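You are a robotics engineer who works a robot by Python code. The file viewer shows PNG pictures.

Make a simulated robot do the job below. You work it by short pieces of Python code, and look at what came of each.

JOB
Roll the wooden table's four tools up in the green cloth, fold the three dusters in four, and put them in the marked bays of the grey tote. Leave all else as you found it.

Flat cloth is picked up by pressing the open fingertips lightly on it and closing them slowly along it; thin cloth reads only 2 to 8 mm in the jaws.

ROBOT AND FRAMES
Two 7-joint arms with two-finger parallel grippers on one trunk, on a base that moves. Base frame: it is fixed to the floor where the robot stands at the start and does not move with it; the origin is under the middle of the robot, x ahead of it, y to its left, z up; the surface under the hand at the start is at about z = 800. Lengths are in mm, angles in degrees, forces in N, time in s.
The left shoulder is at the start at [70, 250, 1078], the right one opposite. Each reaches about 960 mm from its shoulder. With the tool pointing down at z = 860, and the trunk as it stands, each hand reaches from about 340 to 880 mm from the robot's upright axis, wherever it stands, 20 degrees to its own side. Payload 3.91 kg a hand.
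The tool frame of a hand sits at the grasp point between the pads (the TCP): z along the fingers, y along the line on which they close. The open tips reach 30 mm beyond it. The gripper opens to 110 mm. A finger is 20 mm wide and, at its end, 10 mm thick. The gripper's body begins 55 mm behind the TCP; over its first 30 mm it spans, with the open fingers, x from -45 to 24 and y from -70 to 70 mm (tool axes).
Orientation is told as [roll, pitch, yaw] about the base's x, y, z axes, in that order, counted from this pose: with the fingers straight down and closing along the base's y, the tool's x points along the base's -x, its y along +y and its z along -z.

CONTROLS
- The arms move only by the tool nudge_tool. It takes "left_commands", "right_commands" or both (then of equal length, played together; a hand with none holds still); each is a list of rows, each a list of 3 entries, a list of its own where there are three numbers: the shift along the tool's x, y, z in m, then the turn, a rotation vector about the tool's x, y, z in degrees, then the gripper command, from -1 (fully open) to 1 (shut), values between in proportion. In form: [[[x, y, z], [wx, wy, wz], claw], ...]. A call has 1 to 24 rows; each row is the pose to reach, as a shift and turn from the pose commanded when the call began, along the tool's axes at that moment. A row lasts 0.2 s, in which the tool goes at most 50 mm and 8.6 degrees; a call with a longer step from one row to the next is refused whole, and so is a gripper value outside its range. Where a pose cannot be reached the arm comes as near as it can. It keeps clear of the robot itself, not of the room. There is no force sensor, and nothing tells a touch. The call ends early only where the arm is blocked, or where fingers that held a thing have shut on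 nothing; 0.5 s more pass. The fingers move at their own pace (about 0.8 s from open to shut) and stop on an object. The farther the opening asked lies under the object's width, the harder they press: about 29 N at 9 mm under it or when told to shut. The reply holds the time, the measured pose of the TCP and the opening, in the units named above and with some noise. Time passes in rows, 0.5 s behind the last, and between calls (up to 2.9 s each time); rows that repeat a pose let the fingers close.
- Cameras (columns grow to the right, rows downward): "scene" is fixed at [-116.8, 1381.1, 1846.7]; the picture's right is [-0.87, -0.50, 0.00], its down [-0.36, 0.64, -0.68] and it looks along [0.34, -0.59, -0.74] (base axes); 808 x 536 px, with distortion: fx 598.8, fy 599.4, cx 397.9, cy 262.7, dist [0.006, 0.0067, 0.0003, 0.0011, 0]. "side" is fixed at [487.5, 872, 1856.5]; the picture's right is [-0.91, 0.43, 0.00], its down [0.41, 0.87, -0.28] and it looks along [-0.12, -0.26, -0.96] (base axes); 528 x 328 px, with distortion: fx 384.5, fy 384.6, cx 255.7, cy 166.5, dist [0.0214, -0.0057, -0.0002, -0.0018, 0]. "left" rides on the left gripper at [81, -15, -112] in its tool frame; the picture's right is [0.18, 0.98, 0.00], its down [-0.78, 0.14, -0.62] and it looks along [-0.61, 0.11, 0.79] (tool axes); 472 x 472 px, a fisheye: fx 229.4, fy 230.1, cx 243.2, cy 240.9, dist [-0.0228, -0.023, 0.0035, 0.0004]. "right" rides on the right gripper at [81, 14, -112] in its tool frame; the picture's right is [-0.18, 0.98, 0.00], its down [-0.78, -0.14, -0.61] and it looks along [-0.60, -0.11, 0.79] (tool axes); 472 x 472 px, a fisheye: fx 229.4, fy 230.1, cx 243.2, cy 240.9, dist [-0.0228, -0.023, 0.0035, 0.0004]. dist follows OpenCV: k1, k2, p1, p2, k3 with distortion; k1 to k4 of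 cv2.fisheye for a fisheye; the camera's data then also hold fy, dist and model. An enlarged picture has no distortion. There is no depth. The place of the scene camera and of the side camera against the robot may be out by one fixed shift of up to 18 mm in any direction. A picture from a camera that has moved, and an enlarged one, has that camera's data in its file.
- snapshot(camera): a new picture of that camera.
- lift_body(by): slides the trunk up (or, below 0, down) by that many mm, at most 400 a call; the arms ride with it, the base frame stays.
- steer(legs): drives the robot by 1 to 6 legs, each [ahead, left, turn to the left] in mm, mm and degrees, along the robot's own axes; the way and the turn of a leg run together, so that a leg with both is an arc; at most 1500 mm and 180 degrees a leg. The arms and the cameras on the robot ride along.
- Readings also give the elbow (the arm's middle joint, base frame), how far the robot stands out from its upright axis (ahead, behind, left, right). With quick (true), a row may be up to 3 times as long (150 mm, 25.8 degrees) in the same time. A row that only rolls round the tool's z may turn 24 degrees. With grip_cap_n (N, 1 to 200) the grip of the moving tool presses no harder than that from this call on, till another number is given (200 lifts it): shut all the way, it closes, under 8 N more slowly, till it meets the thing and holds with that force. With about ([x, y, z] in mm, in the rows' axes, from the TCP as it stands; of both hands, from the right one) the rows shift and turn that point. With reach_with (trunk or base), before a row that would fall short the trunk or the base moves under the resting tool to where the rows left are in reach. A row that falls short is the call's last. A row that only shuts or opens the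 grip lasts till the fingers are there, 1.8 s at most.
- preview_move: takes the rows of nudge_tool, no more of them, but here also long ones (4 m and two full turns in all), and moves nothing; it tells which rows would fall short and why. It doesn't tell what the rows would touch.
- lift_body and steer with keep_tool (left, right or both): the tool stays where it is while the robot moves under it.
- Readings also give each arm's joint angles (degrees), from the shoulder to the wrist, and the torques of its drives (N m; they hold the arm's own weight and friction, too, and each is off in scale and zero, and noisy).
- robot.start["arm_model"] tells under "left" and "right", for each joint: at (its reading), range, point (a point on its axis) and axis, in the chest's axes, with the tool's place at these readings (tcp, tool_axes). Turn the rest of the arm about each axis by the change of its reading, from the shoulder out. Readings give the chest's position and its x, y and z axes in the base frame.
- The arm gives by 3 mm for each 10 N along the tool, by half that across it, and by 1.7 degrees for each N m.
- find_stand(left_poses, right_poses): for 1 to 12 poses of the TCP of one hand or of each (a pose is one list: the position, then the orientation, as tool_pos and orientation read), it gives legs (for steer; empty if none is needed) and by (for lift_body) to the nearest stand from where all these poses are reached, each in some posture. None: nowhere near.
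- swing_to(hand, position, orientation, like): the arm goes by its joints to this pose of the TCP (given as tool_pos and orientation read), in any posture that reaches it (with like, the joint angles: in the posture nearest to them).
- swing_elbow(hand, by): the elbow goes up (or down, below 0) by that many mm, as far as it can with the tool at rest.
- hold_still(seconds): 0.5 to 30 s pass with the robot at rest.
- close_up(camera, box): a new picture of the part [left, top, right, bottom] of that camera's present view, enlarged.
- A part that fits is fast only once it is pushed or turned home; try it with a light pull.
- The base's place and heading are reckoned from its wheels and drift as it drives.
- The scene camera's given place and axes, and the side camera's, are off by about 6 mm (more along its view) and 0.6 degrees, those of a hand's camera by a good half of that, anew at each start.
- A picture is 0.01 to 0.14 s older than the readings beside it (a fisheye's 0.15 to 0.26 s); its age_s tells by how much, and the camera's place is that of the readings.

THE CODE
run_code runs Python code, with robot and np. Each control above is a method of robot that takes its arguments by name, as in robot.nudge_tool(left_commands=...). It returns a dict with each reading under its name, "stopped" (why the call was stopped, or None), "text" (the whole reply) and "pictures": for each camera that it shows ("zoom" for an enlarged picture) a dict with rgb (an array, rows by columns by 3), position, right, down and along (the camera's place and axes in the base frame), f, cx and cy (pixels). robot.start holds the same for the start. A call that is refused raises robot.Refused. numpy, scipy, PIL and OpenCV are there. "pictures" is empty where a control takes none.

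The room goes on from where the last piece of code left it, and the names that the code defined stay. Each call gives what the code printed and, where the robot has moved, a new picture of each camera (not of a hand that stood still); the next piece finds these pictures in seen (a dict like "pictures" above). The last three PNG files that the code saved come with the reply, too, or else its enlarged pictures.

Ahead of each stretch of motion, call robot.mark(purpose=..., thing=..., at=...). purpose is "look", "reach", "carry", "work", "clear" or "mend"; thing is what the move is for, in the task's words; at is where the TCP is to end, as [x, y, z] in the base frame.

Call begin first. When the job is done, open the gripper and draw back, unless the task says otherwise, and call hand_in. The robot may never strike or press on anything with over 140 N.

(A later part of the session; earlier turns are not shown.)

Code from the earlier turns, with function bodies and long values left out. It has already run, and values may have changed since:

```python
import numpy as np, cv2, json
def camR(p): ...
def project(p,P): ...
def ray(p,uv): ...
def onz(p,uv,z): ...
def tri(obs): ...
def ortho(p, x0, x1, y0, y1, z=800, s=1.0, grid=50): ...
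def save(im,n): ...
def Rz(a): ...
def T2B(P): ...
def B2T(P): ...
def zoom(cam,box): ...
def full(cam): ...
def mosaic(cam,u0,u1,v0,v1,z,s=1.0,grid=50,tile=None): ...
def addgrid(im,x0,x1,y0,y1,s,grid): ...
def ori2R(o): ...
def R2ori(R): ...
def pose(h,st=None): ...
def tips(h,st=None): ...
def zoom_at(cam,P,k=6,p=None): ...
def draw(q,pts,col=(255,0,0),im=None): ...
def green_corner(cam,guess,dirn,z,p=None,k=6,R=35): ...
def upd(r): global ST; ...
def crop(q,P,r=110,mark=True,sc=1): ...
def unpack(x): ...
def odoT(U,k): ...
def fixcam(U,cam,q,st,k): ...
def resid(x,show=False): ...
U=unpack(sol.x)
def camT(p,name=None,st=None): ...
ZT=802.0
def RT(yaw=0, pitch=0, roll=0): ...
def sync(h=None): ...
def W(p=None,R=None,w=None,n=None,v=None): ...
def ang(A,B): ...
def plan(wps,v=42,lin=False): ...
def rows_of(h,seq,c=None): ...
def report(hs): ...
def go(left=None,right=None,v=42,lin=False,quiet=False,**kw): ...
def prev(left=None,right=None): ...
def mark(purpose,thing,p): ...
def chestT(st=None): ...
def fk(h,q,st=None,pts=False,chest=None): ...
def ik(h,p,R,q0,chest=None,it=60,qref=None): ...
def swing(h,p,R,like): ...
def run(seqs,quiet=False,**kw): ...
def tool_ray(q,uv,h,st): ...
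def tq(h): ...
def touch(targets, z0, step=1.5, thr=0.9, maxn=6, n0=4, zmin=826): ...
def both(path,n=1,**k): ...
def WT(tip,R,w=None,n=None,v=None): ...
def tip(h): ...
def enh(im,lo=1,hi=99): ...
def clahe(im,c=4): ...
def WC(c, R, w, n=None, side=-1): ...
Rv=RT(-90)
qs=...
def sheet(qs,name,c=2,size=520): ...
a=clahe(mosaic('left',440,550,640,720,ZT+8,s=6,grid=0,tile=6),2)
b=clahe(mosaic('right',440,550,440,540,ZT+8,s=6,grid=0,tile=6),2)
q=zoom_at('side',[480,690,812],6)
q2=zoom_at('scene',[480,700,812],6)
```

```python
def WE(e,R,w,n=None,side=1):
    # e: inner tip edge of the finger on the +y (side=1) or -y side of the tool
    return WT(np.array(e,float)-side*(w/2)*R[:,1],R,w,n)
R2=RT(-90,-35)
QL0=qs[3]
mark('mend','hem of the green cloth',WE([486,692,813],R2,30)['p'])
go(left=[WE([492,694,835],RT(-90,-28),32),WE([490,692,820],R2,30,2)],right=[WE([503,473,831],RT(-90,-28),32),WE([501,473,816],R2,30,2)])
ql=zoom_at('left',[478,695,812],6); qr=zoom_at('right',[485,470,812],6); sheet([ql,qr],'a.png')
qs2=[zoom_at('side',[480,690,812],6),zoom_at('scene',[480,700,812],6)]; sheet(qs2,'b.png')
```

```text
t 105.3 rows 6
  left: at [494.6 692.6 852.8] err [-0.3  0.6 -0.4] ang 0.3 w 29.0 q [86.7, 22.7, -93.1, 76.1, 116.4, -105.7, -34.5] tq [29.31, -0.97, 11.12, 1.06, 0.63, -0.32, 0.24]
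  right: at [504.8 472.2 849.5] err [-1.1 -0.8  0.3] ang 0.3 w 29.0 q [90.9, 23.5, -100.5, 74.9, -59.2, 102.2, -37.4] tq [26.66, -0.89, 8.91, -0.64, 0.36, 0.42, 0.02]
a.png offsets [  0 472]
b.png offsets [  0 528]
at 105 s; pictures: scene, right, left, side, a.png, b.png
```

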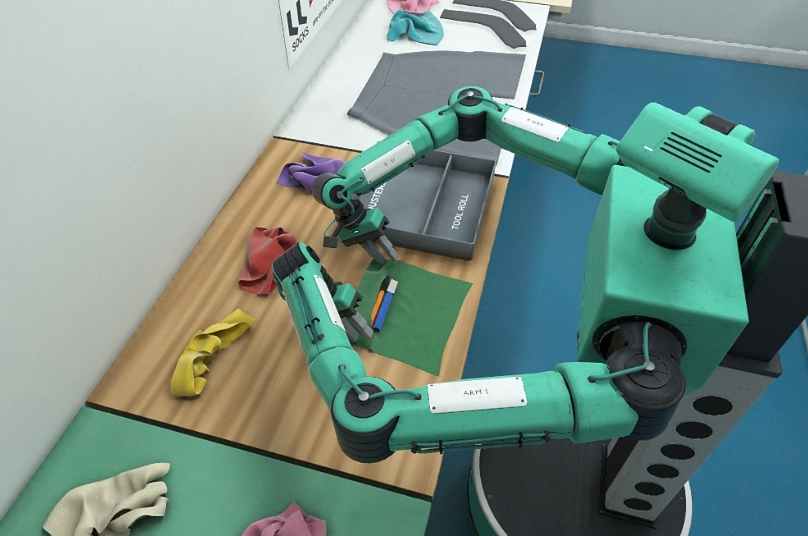

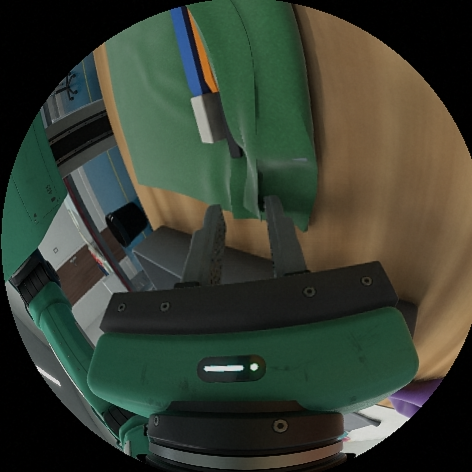

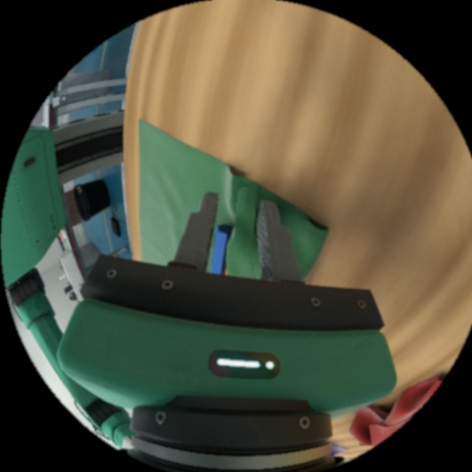

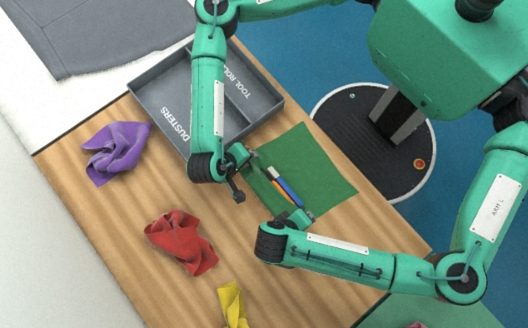

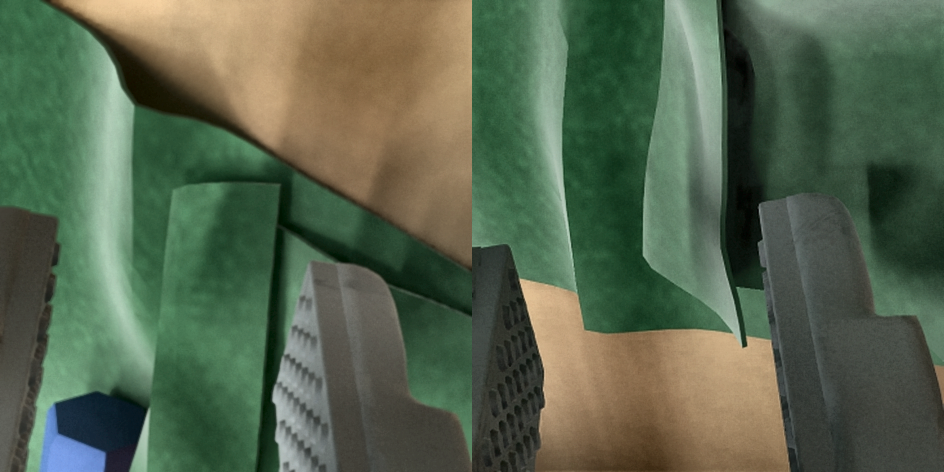

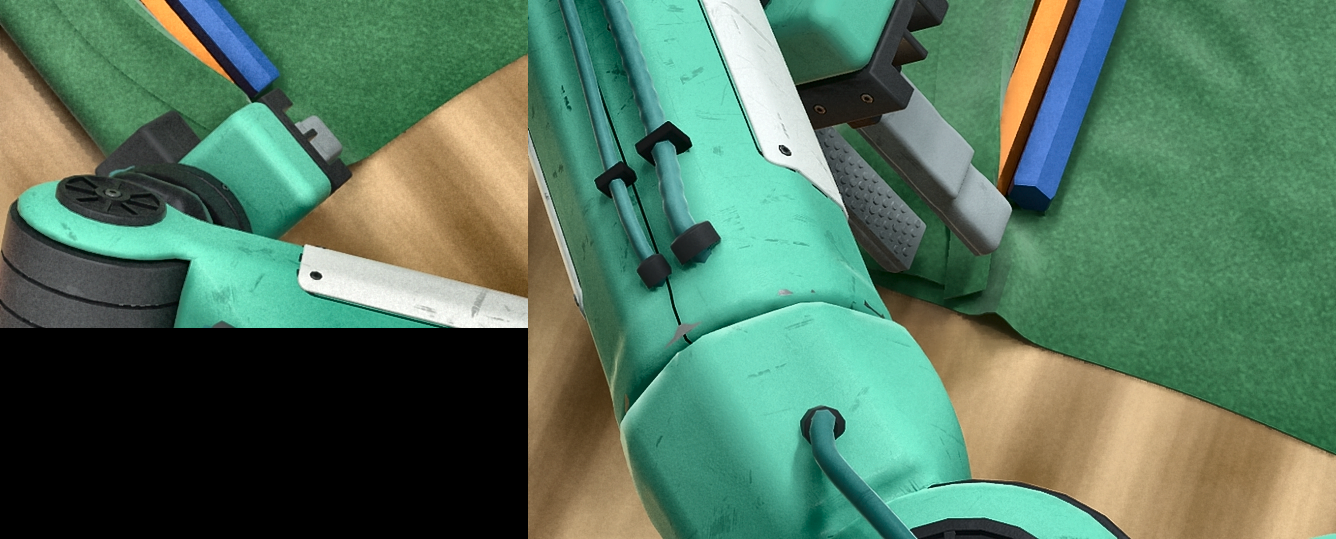

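```python
print('L corner',tri([(QL0,(1056-808,131)),(ql,(280,183))]), tri([(QL0,(1056-808,131)),(ql,(280,183)),(qs2[1],(945-528,299))]))
print('L crest',tri([(QL0,(969-808,156)),(ql,(172,190))]))
print('R corner',tri([(qs[1],(838-528,386)),(qr,(744-472,347))]))
print('R crest',tri([(qs[1],(712-528,360)),(qr,(644-472,262))]))
for h in('left','right'): print(h,(tips(h)[4:6].mean(0)+U['fk'][h]))
```

```text
L corner (array([478.37, 703.09, 805.12]), [0.06995531207930801, 0.06995531207921811]) (array([477.21, 701.95, 801.35]), [1.4913297444079525, 0.9012101847042289, 1.4264738918649982])
L crest (array([464.78, 697.75, 809.28]), [0.2766172394256219, 0.27661723942567795])
R corner (array([490.86, 457.1 , 814.93]), [0.46507738173848817, 0.4650773817384346])
R crest (array([469.06, 461.9 , 806.16]), [0.1451960143296073, 0.14519601432968485])
left [491.01 692.64 819.22]
right [498.15 471.82 817.53]
at 105 s; pictures: none, as the robot has not moved
```

```python
R3=RT(-90,-24); oR=np.array([2.9,1.2,-1.5])
go(right=[WE(oR+[496.5,469,807.8],R3,32,2),WE(oR+[484,469,807.8],R3,30,3)])
q1=zoom_at('right',[480,470,812],5)
go(right=[WE(oR+[477,469,811],R3,14,2),WE(oR+[475,469,813],R3,0,2),W(n=1)])
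q2=zoom_at('right',[480,470,812],5); sheet([q1,q2],'a.png')
```

```text
t 106.8 rows 5
  right: at [484.7 468.4 840.5] err [-0.7 -1.8  0.7] ang 0.3 w 29.0 q [92.4, 28.7, -100.9, 87.8, -67.1, 92.7, -31.8] tq [24.85, -0.91, 9.46, -0.99, 0.41, 0.28, 0.05]
t 108.9 rows 5
  right: at [489.5 469.  839.4] err [-0.6 -1.2  0.5] ang 0.4 w 1.7 q [92.2, 28.2, -100.8, 86.5, -67.0, 93.0, -32.5] tq [25.32, -0.63, 9.27, -0.14, 0.21, 0.21, 0.11]
a.png offsets [  0 472]
at 110 s; pictures: scene, right, side, a.png
```

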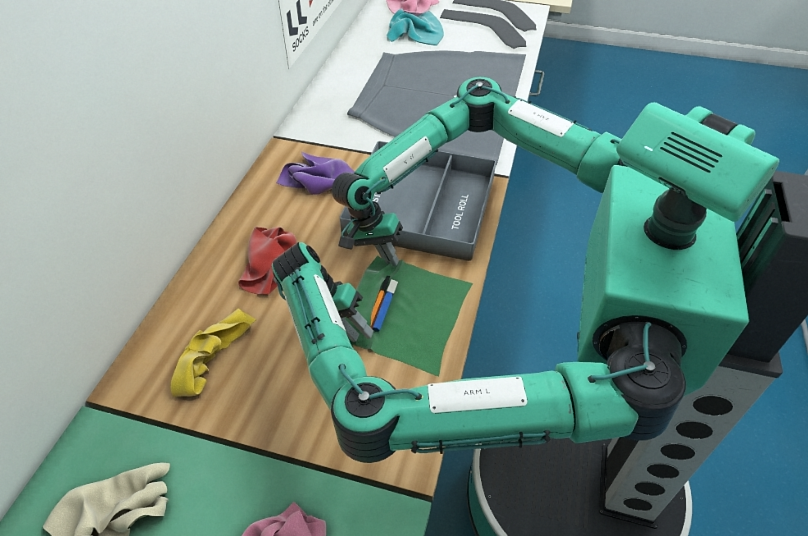

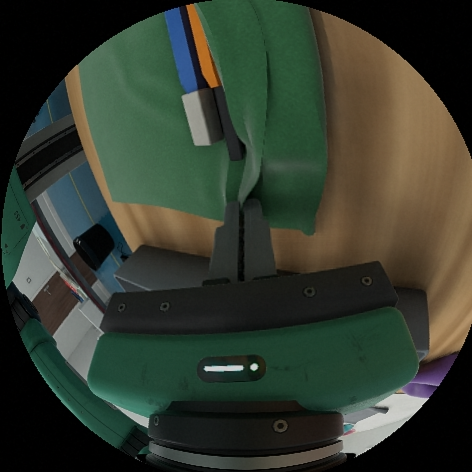

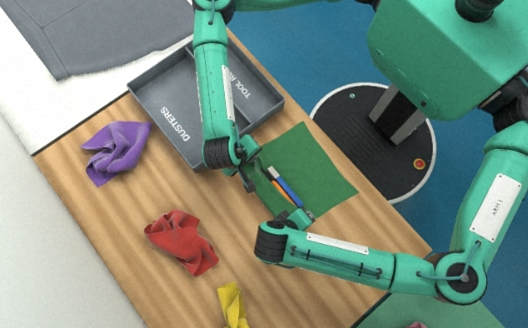

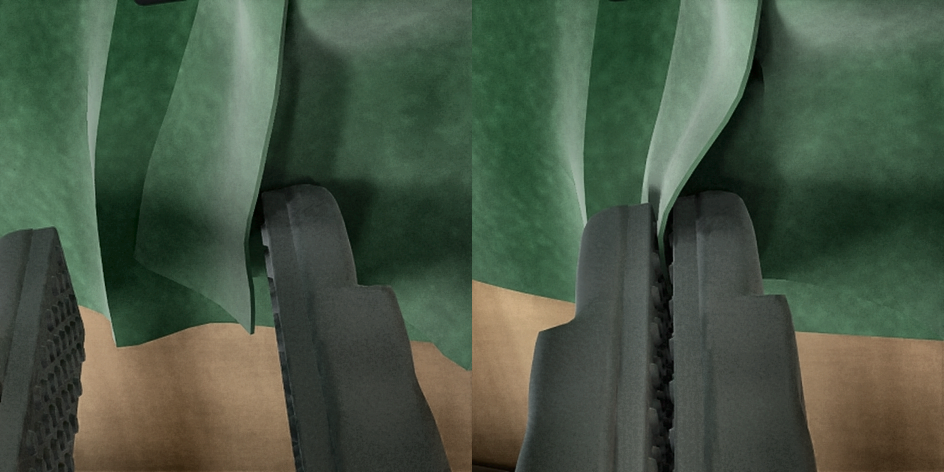

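```python
go(right=[WE(oR+[471,465,828],RT(-90,-12),0,2),WE(oR+[465,460,841],RT(-90,0),0,2)])
q1=zoom_at('right',[480,520,825],2.5); q2=zoom_at('left',[480,670,815],3); sheet([q1,q2],'a.png')
a=clahe(mosaic('side',420,560,440,730,ZT+20,s=4,grid=0),3); save(addgrid(a,420,560,440,730,4,20),'m_l.png')
save(clahe(zoom_at('scene',[480,600,820],6)['rgb'],2),'b.png')
```

```text
t 114.4 rows 4
  right: at [467.1 459.8 869.8] err [-0.8 -1.4  0.3] ang 0.4 w 1.7 q [99.2, 36.0, -102.2, 107.6, -84.9, 81.0, -19.0] tq [22.0, -1.16, 9.43, -1.4, -0.02, 0.07, 0.01]
a.png offsets [  0 472]
at 119 s; pictures: scene, right, side, a.png, m_l.png, b.png
```

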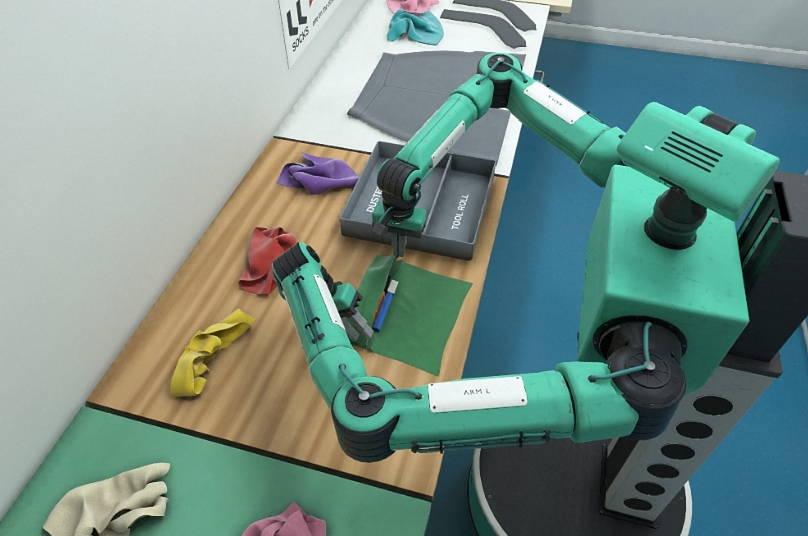

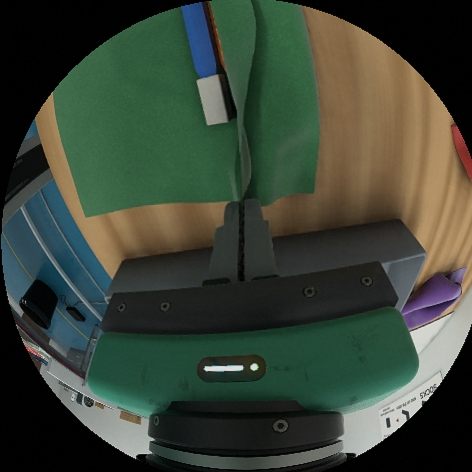

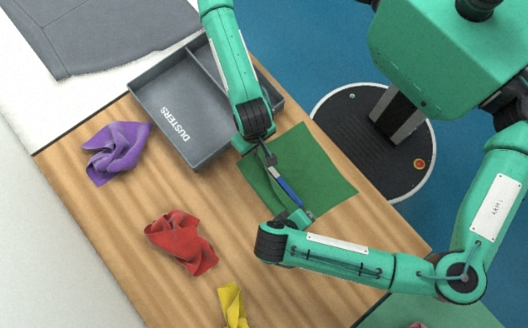

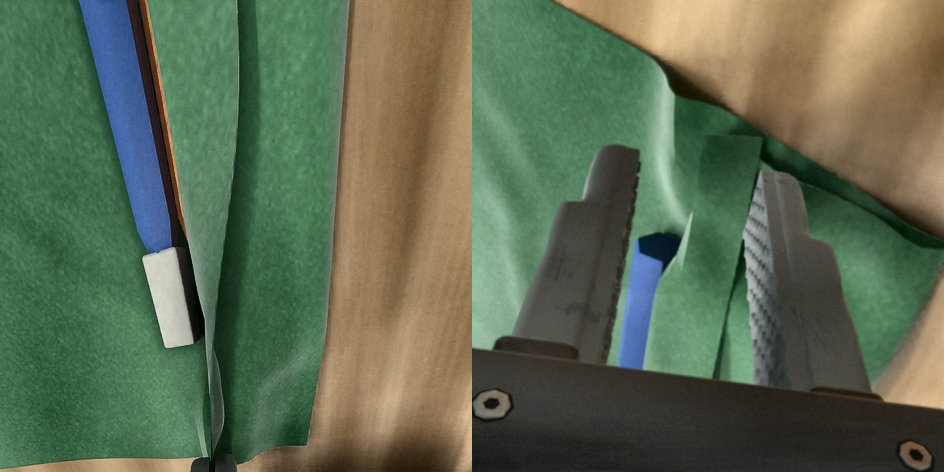

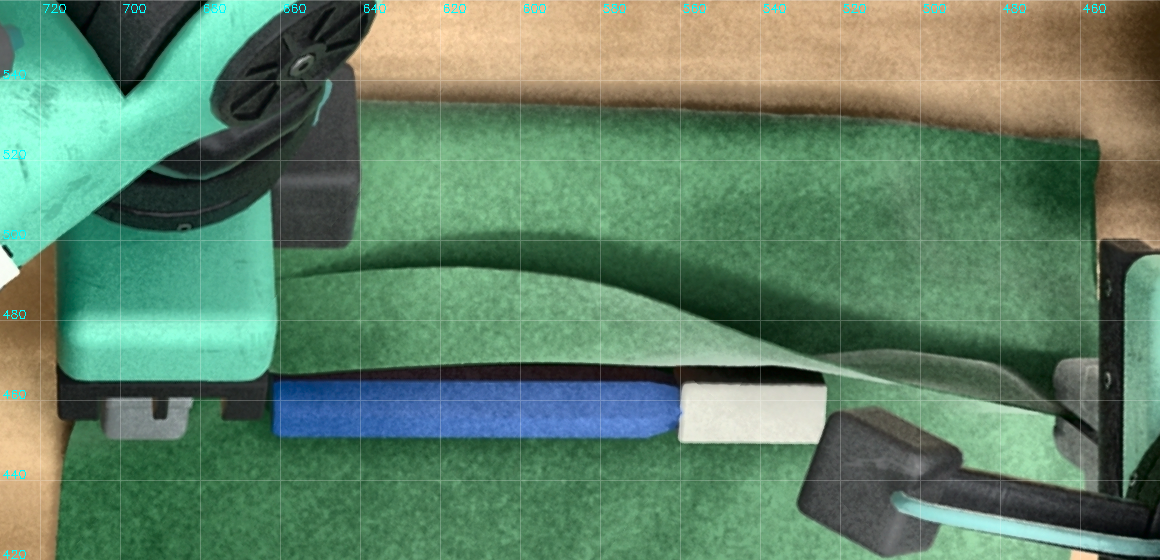

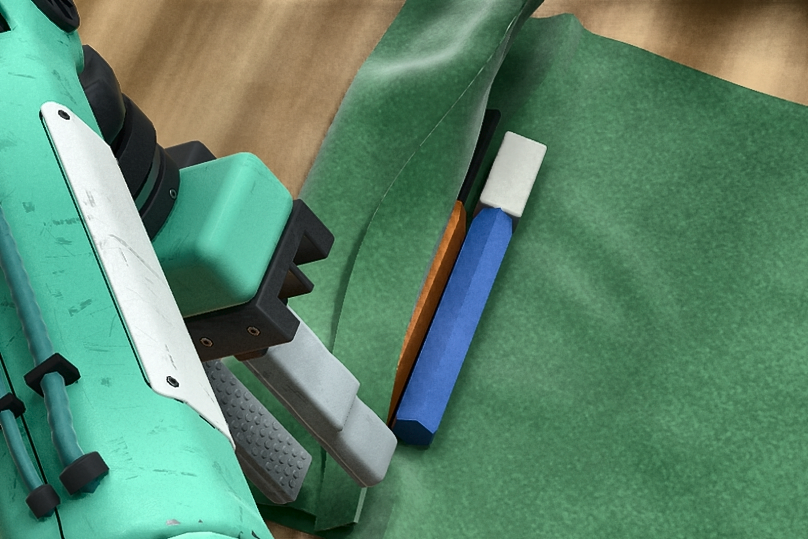

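```python
go(right=[WE(oR+[456,457,838],RT(-90,8),0,1),WE(oR+[447,455,830],RT(-90,20),0,2)])
q1=zoom_at('right',[480,520,825],2.5); q2=zoom_at('left',[480,660,820],3); sheet([q1,q2],'a.png')
a=clahe(mosaic('side',420,560,440,730,ZT+22,s=4,grid=0),3); save(addgrid(a,420,560,440,730,4,20),'m_l.png')
a=clahe(mosaic('scene',420,560,440,730,ZT+22,s=4,grid=0),3); save(addgrid(a,420,560,440,730,4,20),'b.png')
```

```text
t 123.9 rows 3
  right: at [438.3 454.5 857.5] err [-1.4 -1.7  0.8] ang 0.3 w 1.7 q [100.7, 39.7, -107.1, 124.2, -109.8, 75.4, -1.1] tq [19.49, -1.98, 8.37, -0.42, -0.52, 0.11, 0.09]
a.png offsets [  0 472]
at 129 s; pictures: scene, right, side, a.png, m_l.png, b.png
```

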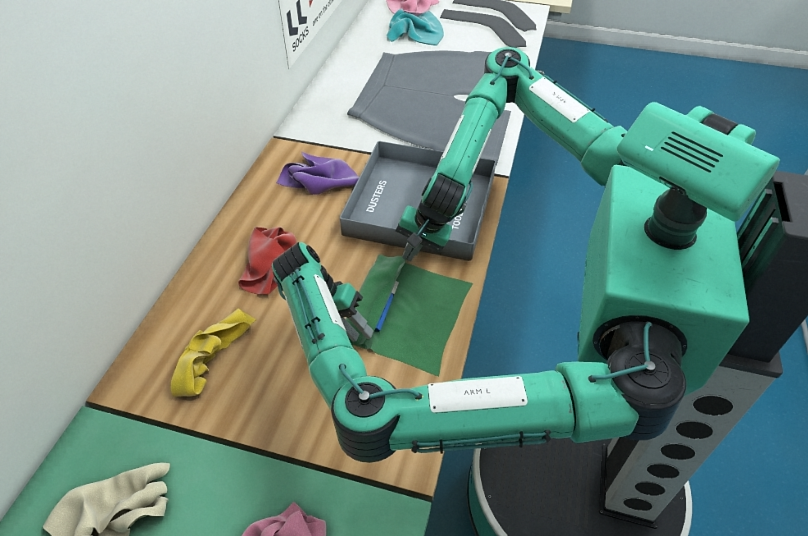

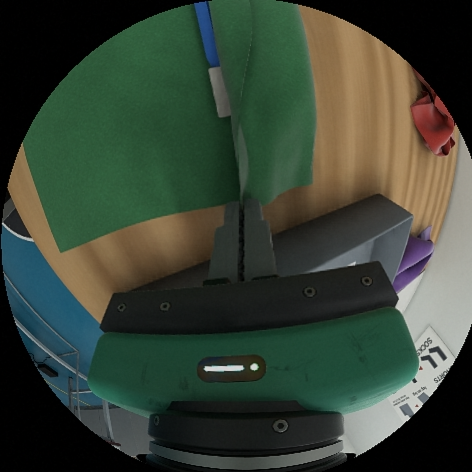

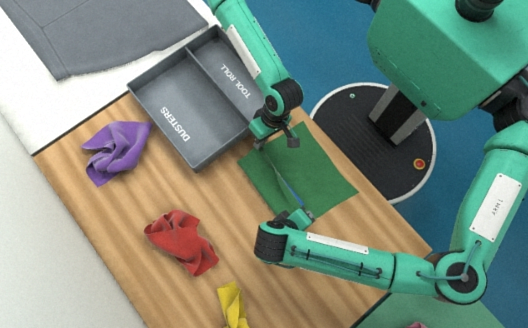

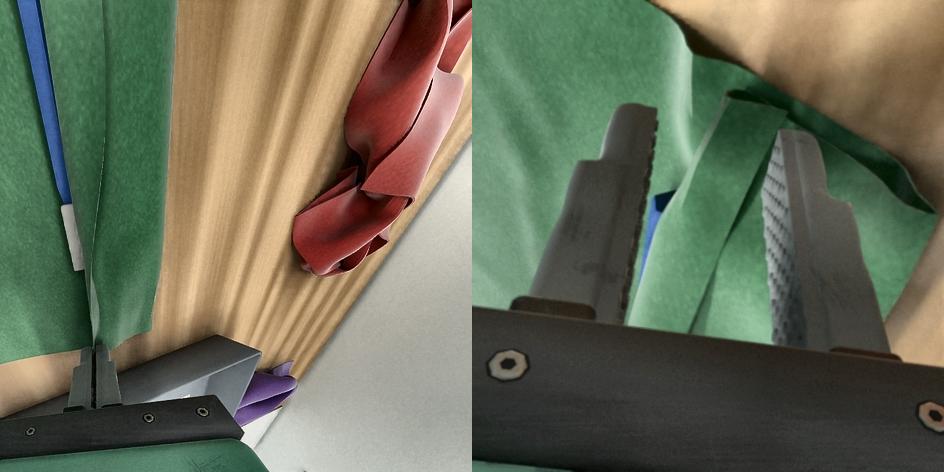

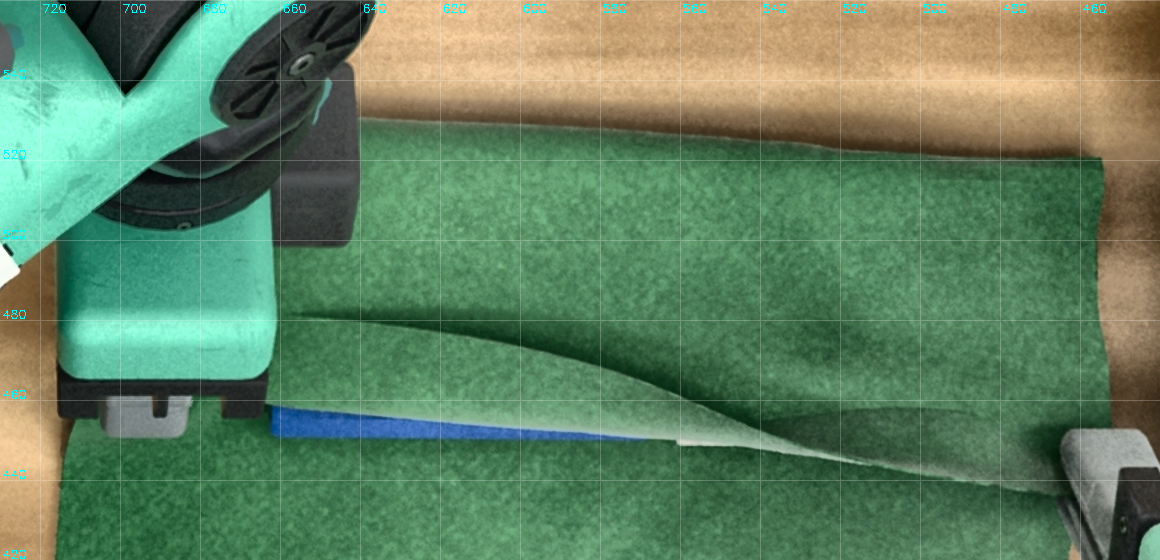

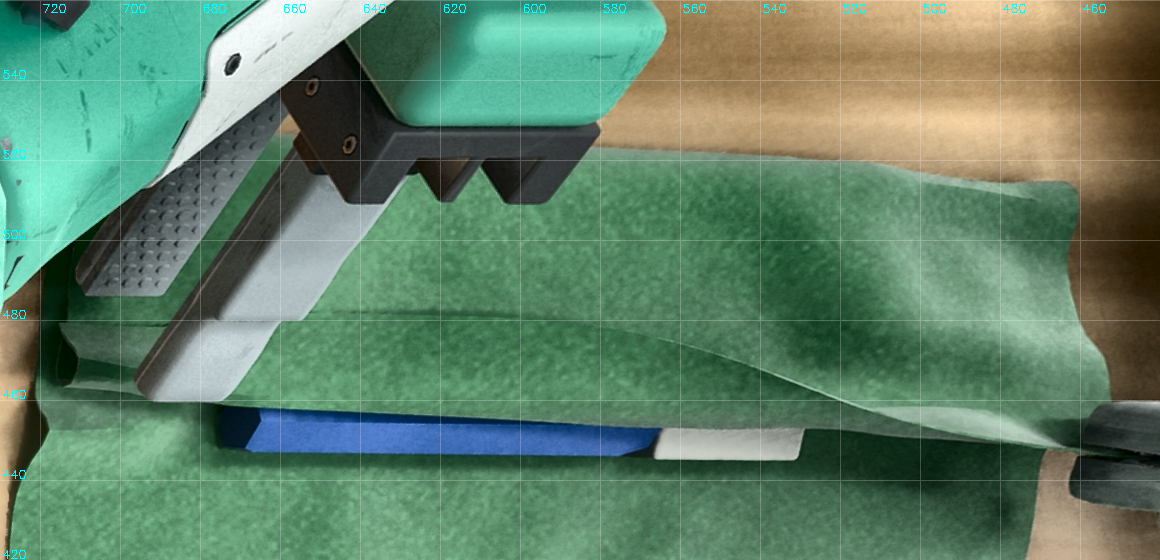

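```python
oL=np.array([-1.2,-.6,.8])
mark('mend','hem of the green cloth',WE(oL+[464,624,830],R3,0)['p'])
go(left=[WE(oL+[496,685,840],RT(-90,-31),30,1),WE(oL+[498,630,842],R3,30,2),WE(oL+[496,624,828.7],R3,30,2),WE(oL+[478,624,828.7],R3,28,3)])
q1=zoom_at('left',[475,624,830],4)
go(left=[WE(oL+[467,624,829.5],R3,14,2),WE(oL+[463,624,830.5],R3,0,2)])
q2=zoom_at('left',[475,624,830],4); sheet([q1,q2],'a.png')
save(clahe(zoom_at('scene',[470,600,820],6)['rgb'],2),'b.png')
```

```text
t 132.1 rows 8
  left: at [476.1 623.  862.2] err [-0.1 -0.4 -0.4] ang 0.2 w 29.0 q [88.7, 18.6, -92.2, 83.5, 110.5, -97.4, -24.9] tq [28.54, -0.17, 12.21, 1.45, 0.5, -0.29, 0.14]
t 133.9 rows 4
  left: at [473.9 623.2 859. ] err [-0.1 -0.2  0.3] ang 0.2 w 1.9 q [88.4, 18.7, -92.2, 83.8, 110.3, -97.3, -24.7] tq [28.14, -1.27, 11.4, 1.28, 0.42, -0.31, 0.07]
a.png offsets [  0 472]
at 134 s; pictures: scene, left, side, a.png, b.png
```

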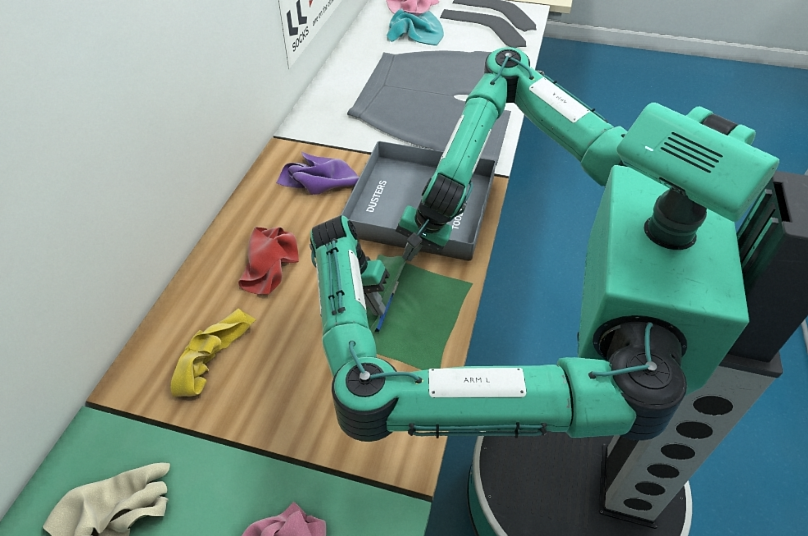

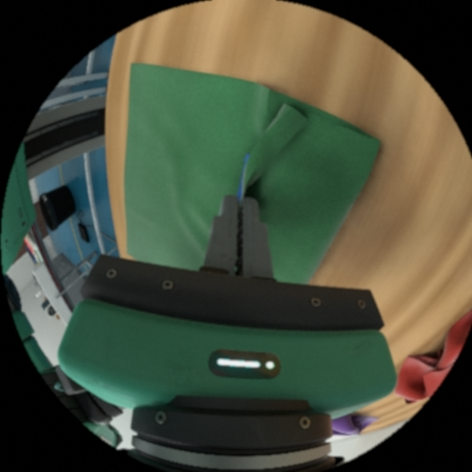

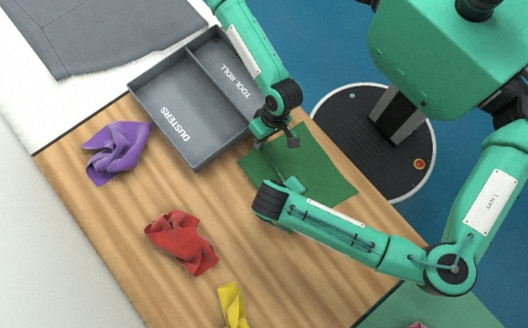

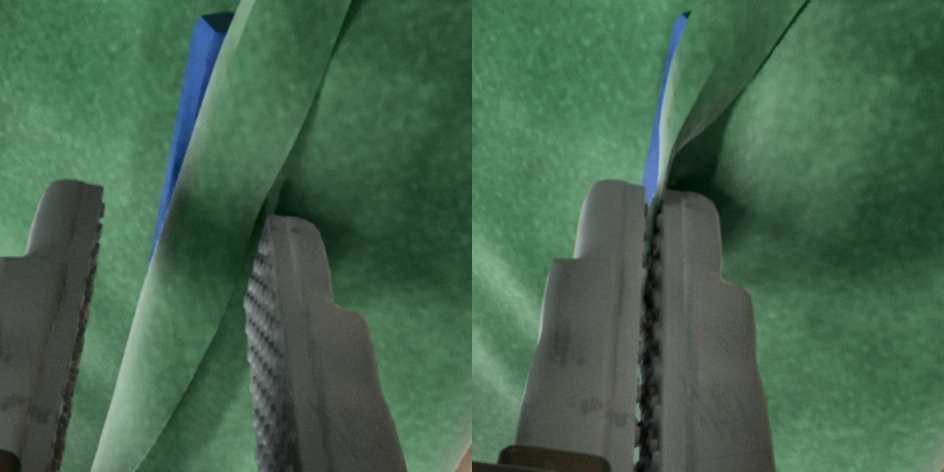

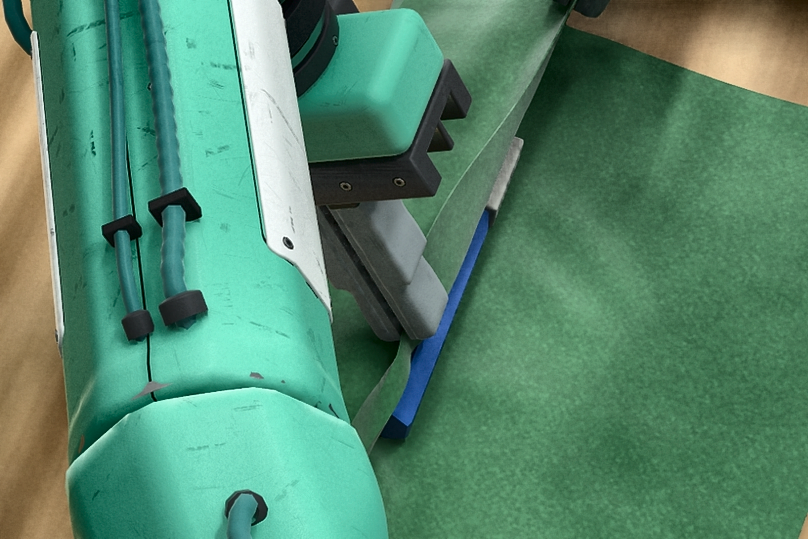

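```python
R4=RT(-90,48)
mark('work','roll the green cloth over the tools',WE(oL+[452,624,828],R4,0)['p'])
go(left=[WE(oL+[461,624,842],RT(-90,5),0),WE(oL+[455,624,838],RT(-90,30),0),WE(oL+[451,624,829],R4,0)],right=[WE(oR+[447,456,830],RT(-90,30),0),WE(oR+[446,457,826],RT(-90,40),0),WE(oR+[445,458,820],R4,0)])
q1=zoom_at('left',[470,660,820],3); q2=zoom_at('right',[470,500,820],3); sheet([q1,q2],'a.png')
a=clahe(mosaic('side',420,560,440,730,ZT+20,s=4,grid=0),3); save(addgrid(a,420,560,440,730,4,20),'m_l.png')
```

```text
t 136.7 rows 11
  left: at [427.2 623.  849.8] err [-0.3 -0.4 -0.1] ang 0.2 w 1.9 q [94.6, 21.3, -110.2, 128.0, 36.0, -90.5, 23.9] tq [21.65, -1.01, 9.84, 1.76, -0.52, -0.4, 0.06]
  right: at [423.7 457.5 838.5] err [-1.9 -1.7 -0.1] ang 0.1 w 1.7 q [94.7, 37.7, -114.9, 135.9, -151.1, 85.3, 20.0] tq [18.35, -1.42, 7.52, 0.93, -0.71, 0.27, 0.04]
a.png offsets [  0 472]
at 137 s; pictures: scene, right, left, side, a.png, m_l.png
```

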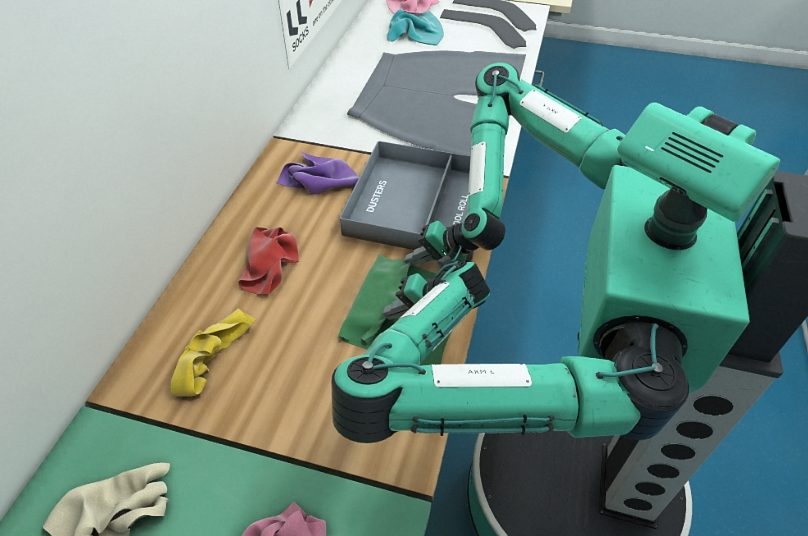

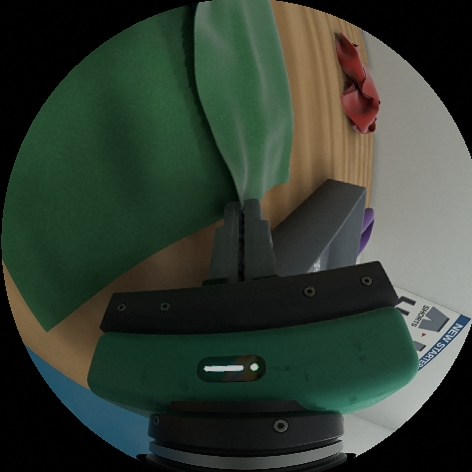

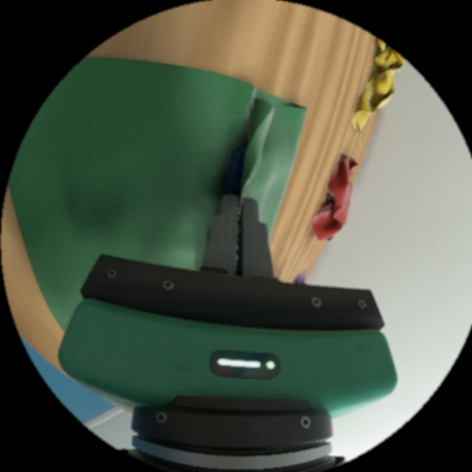

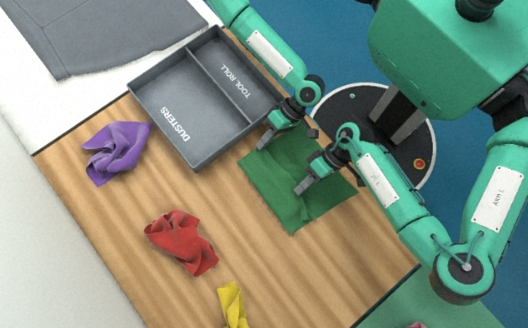

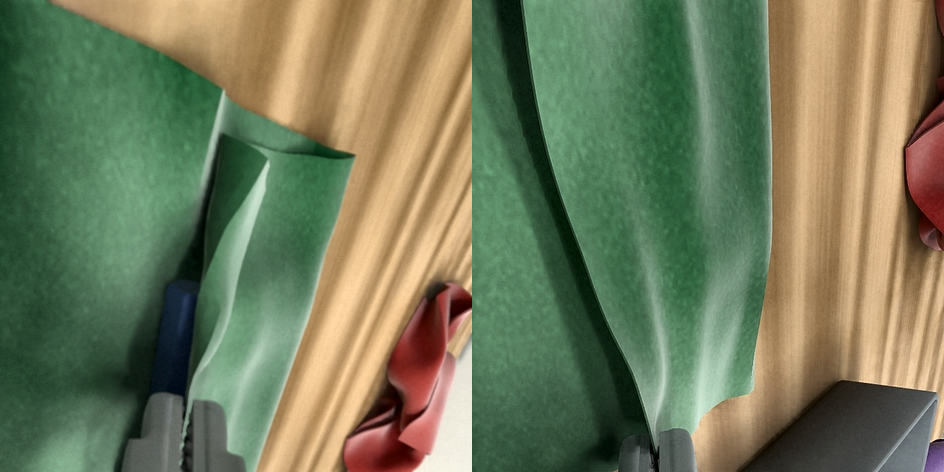

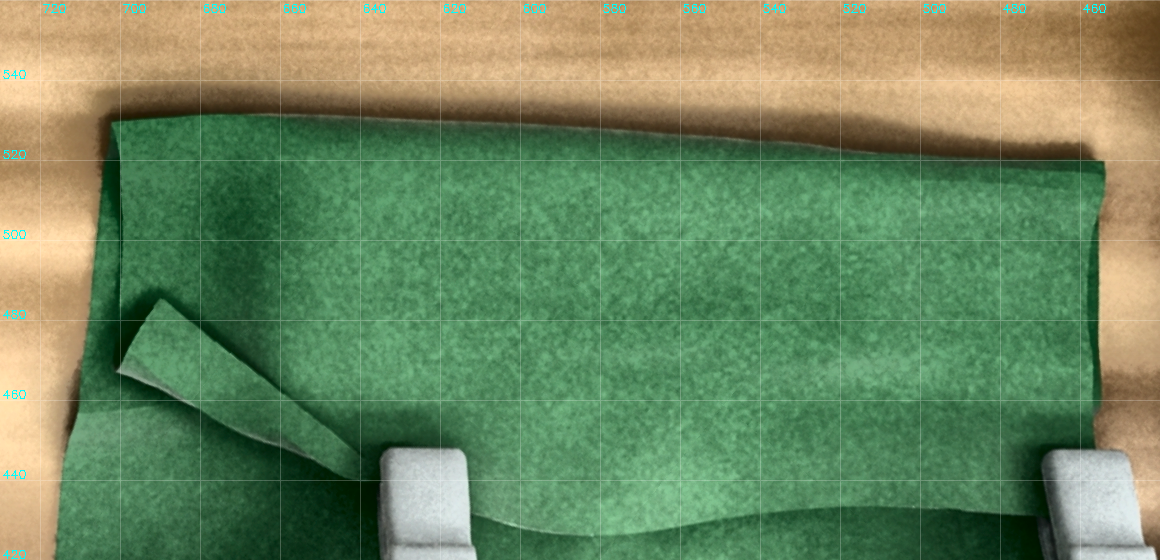

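```python
mark('clear','green cloth',[420,640,870])
go(left=[WE(oL+[449,624,824],R4,22,2,side=-1),WE(oL+[422,626,832],RT(-90,42),22,2,side=-1)],right=[WE(oR+[443,458,816],R4,22,2,side=-1),WE(oR+[418,460,826],RT(-90,42),22,2,side=-1)],quiet=True)
mark('reach','near edge of the green cloth',[318,700,835])
prev(left=[W([375,670,890],RT(-50,15),36),W([318,699,866],RT(4),40),W([318,699,834])],right=[W([365,485,888],RT(-50,15),36),W([299,505,864],RT(4),40),W([299,505,830])])
go(left=[W([375,670,890],RT(-50,15),36),W([318,699,866],RT(4),40)],right=[W([365,485,888],RT(-50,15),36),W([299,505,864],RT(4),40)])
save(addgrid(clahe(mosaic('side',260,560,430,750,ZT+8,s=2.5,grid=0),2),260,560,430,750,2.5,20),'m_l.png')
save(np.hstack([mosaic('left',260,380,650,760,ZT+3,s=4,grid=10,tile=4),mosaic('right',260,380,440,550,ZT+1,s=4,grid=10,tile=4)]),'b.png')
```

```text
every row is in reach
t 141.2 rows 13
  left: at [318.  700.  865.9] err [-0.   1.  -0.1] ang 0.2 w 38.9 q [85.7, 38.2, -87.2, 131.4, 87.2, -92.3, 96.8] tq [19.58, 0.07, 9.36, 2.07, 0.07, 0.14, 0.08]
  right: at [297.8 504.2 864.6] err [-1.2 -0.8  0.6] ang 0.4 w 38.6 q [105.7, 31.1, -107.7, 132.9, -86.8, 73.8, -84.3] tq [18.43, -0.87, 7.37, -0.46, -0.01, 0.03, 0.14]
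at 141 s; pictures: scene, right, left, side, m_l.png, b.png
```

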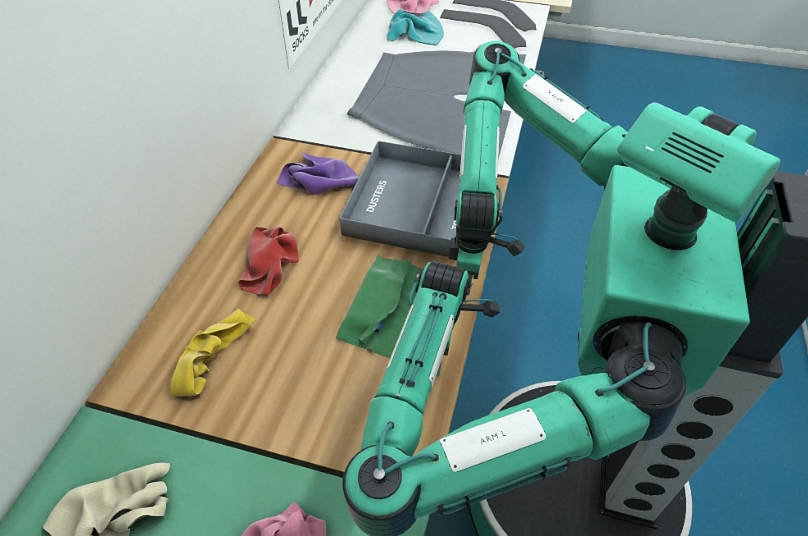

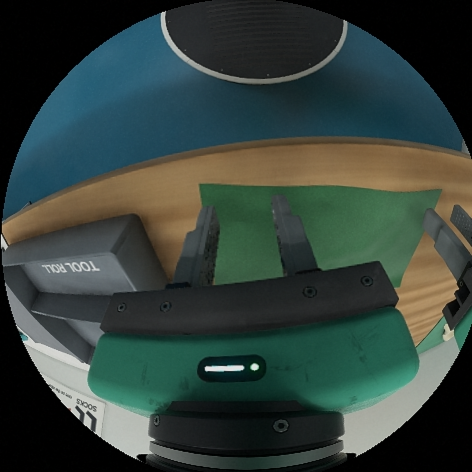

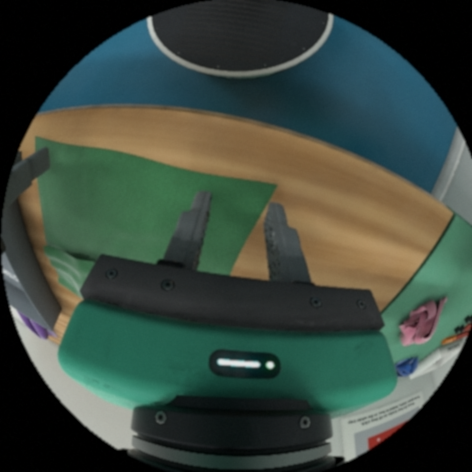

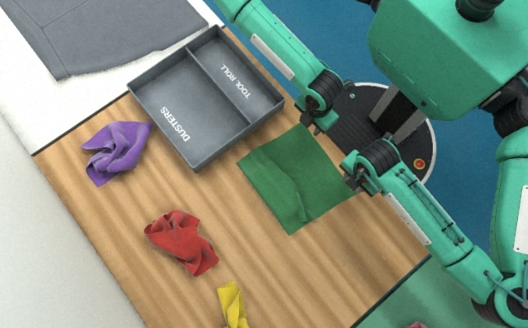

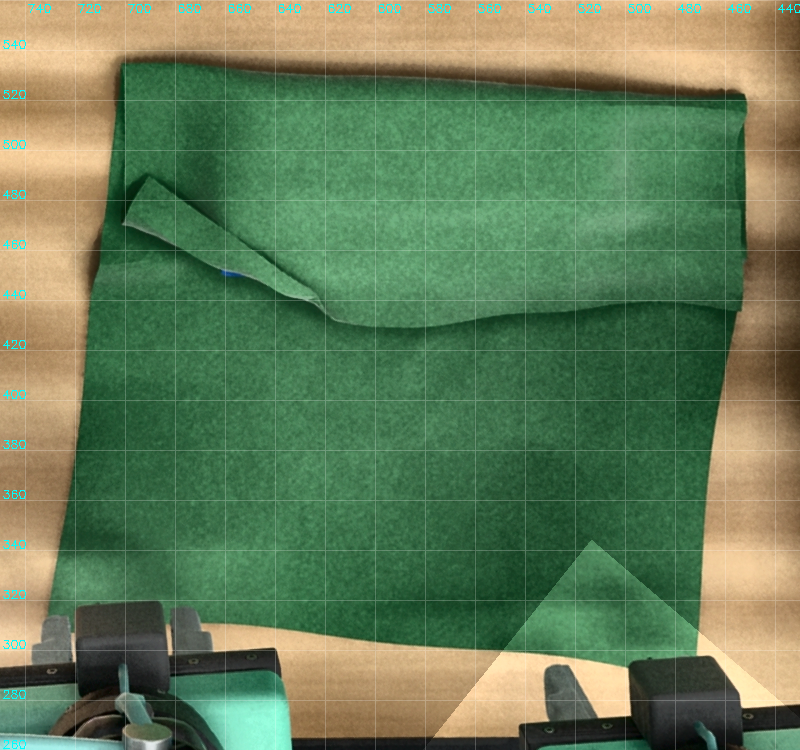

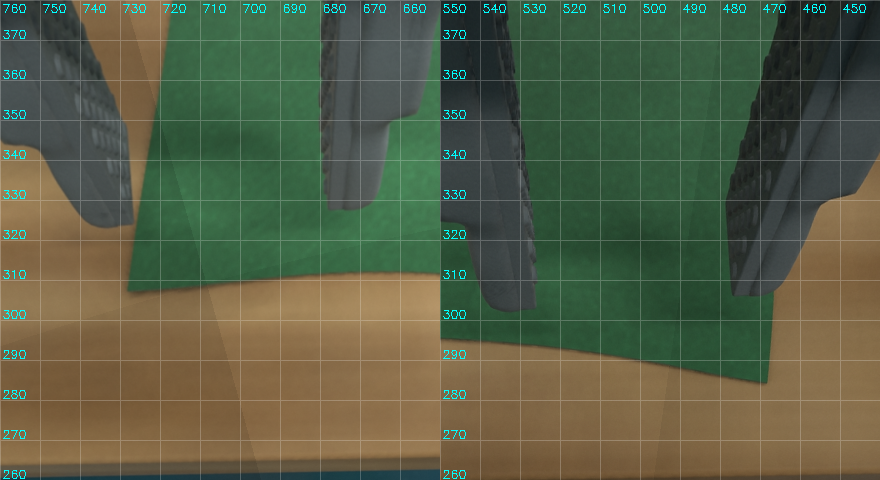

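```python
go(left=[W([311,696,842],RT(4),40,n=2),W([311,696,832.5],n=2)],right=[W([294.5,500.5,840],RT(-6),40,n=2),W([294.5,500.5,830],n=2)])
```

```text
t 142.3 rows 4
  left: at [310.5 696.2 834. ] err [-0.5  0.2  1.5] ang 0.2 w 38.9 q [82.4, 37.5, -89.9, 131.8, 82.2, -90.7, 97.7] tq [17.72, -0.4, 8.58, 2.13, -0.08, 0.18, 0.1]
  right: at [293.  499.3 831.5] err [-1.5 -1.2  1.5] ang 0.2 w 38.6 q [102.2, 31.1, -110.7, 133.3, -92.4, 72.3, -72.8] tq [17.81, -1.72, 6.24, -0.41, 0.12, 0.12, 0.02]
at 142 s; pictures: scene, right, left, side
```

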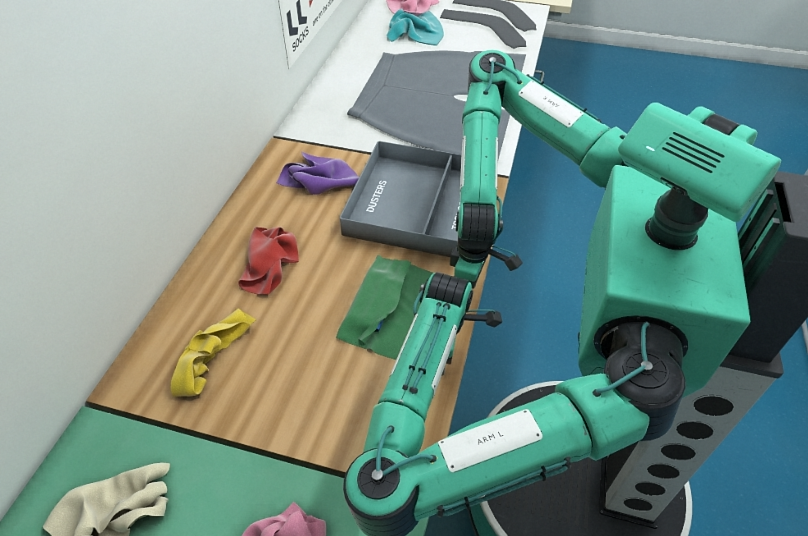

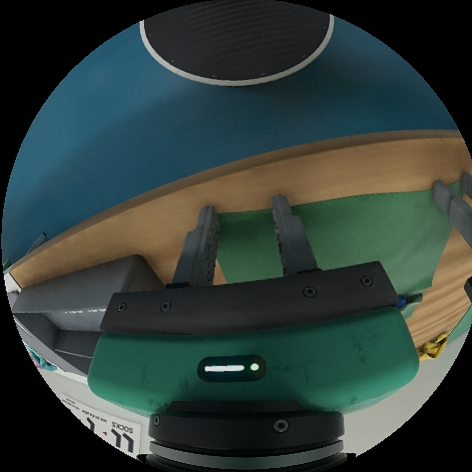

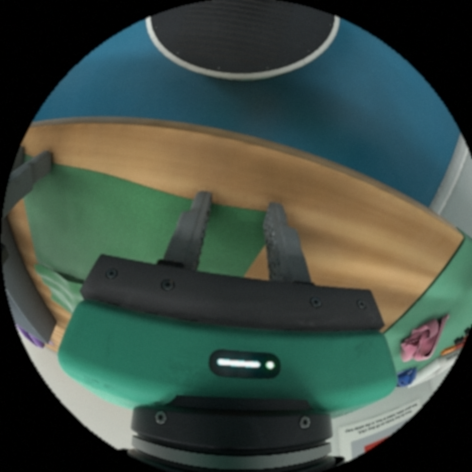

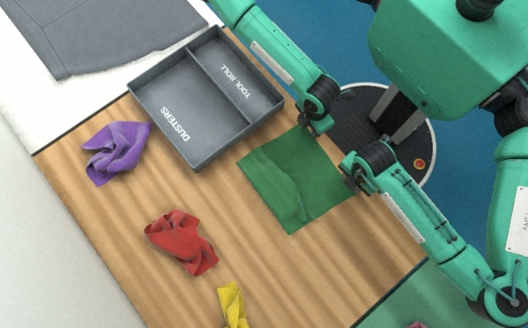

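```python
go(left=[W([311.8,684,832.2],w=0,n=4)],right=[W([295.8,512.5,829.3],w=0,n=4)],lin=True)
sheet([zoom_at(h,tips(h).mean(0),3.5) for h in('left','right')],'a.png')
```

```text
t 143.7 rows 4
  left: at [311.3 684.7 834. ] err [-0.5  0.7  1.8] ang 0.2 w 2.1 q [83.3, 35.4, -90.6, 130.8, 82.7, -90.3, 98.8] tq [17.79, 0.1, 9.27, 2.29, 0.11, 0.03, 0.13]
  right: at [294.7 511.3 831.4] err [-1.1 -1.2  2.1] ang 0.2 w 6.3 q [102.7, 28.7, -110.7, 132.1, -91.6, 71.9, -71.8] tq [17.7, -0.86, 6.1, -0.95, -0.09, -0.28, 0.02]
a.png offsets [  0 472]
at 144 s; pictures: scene, right, left, side, a.png
```

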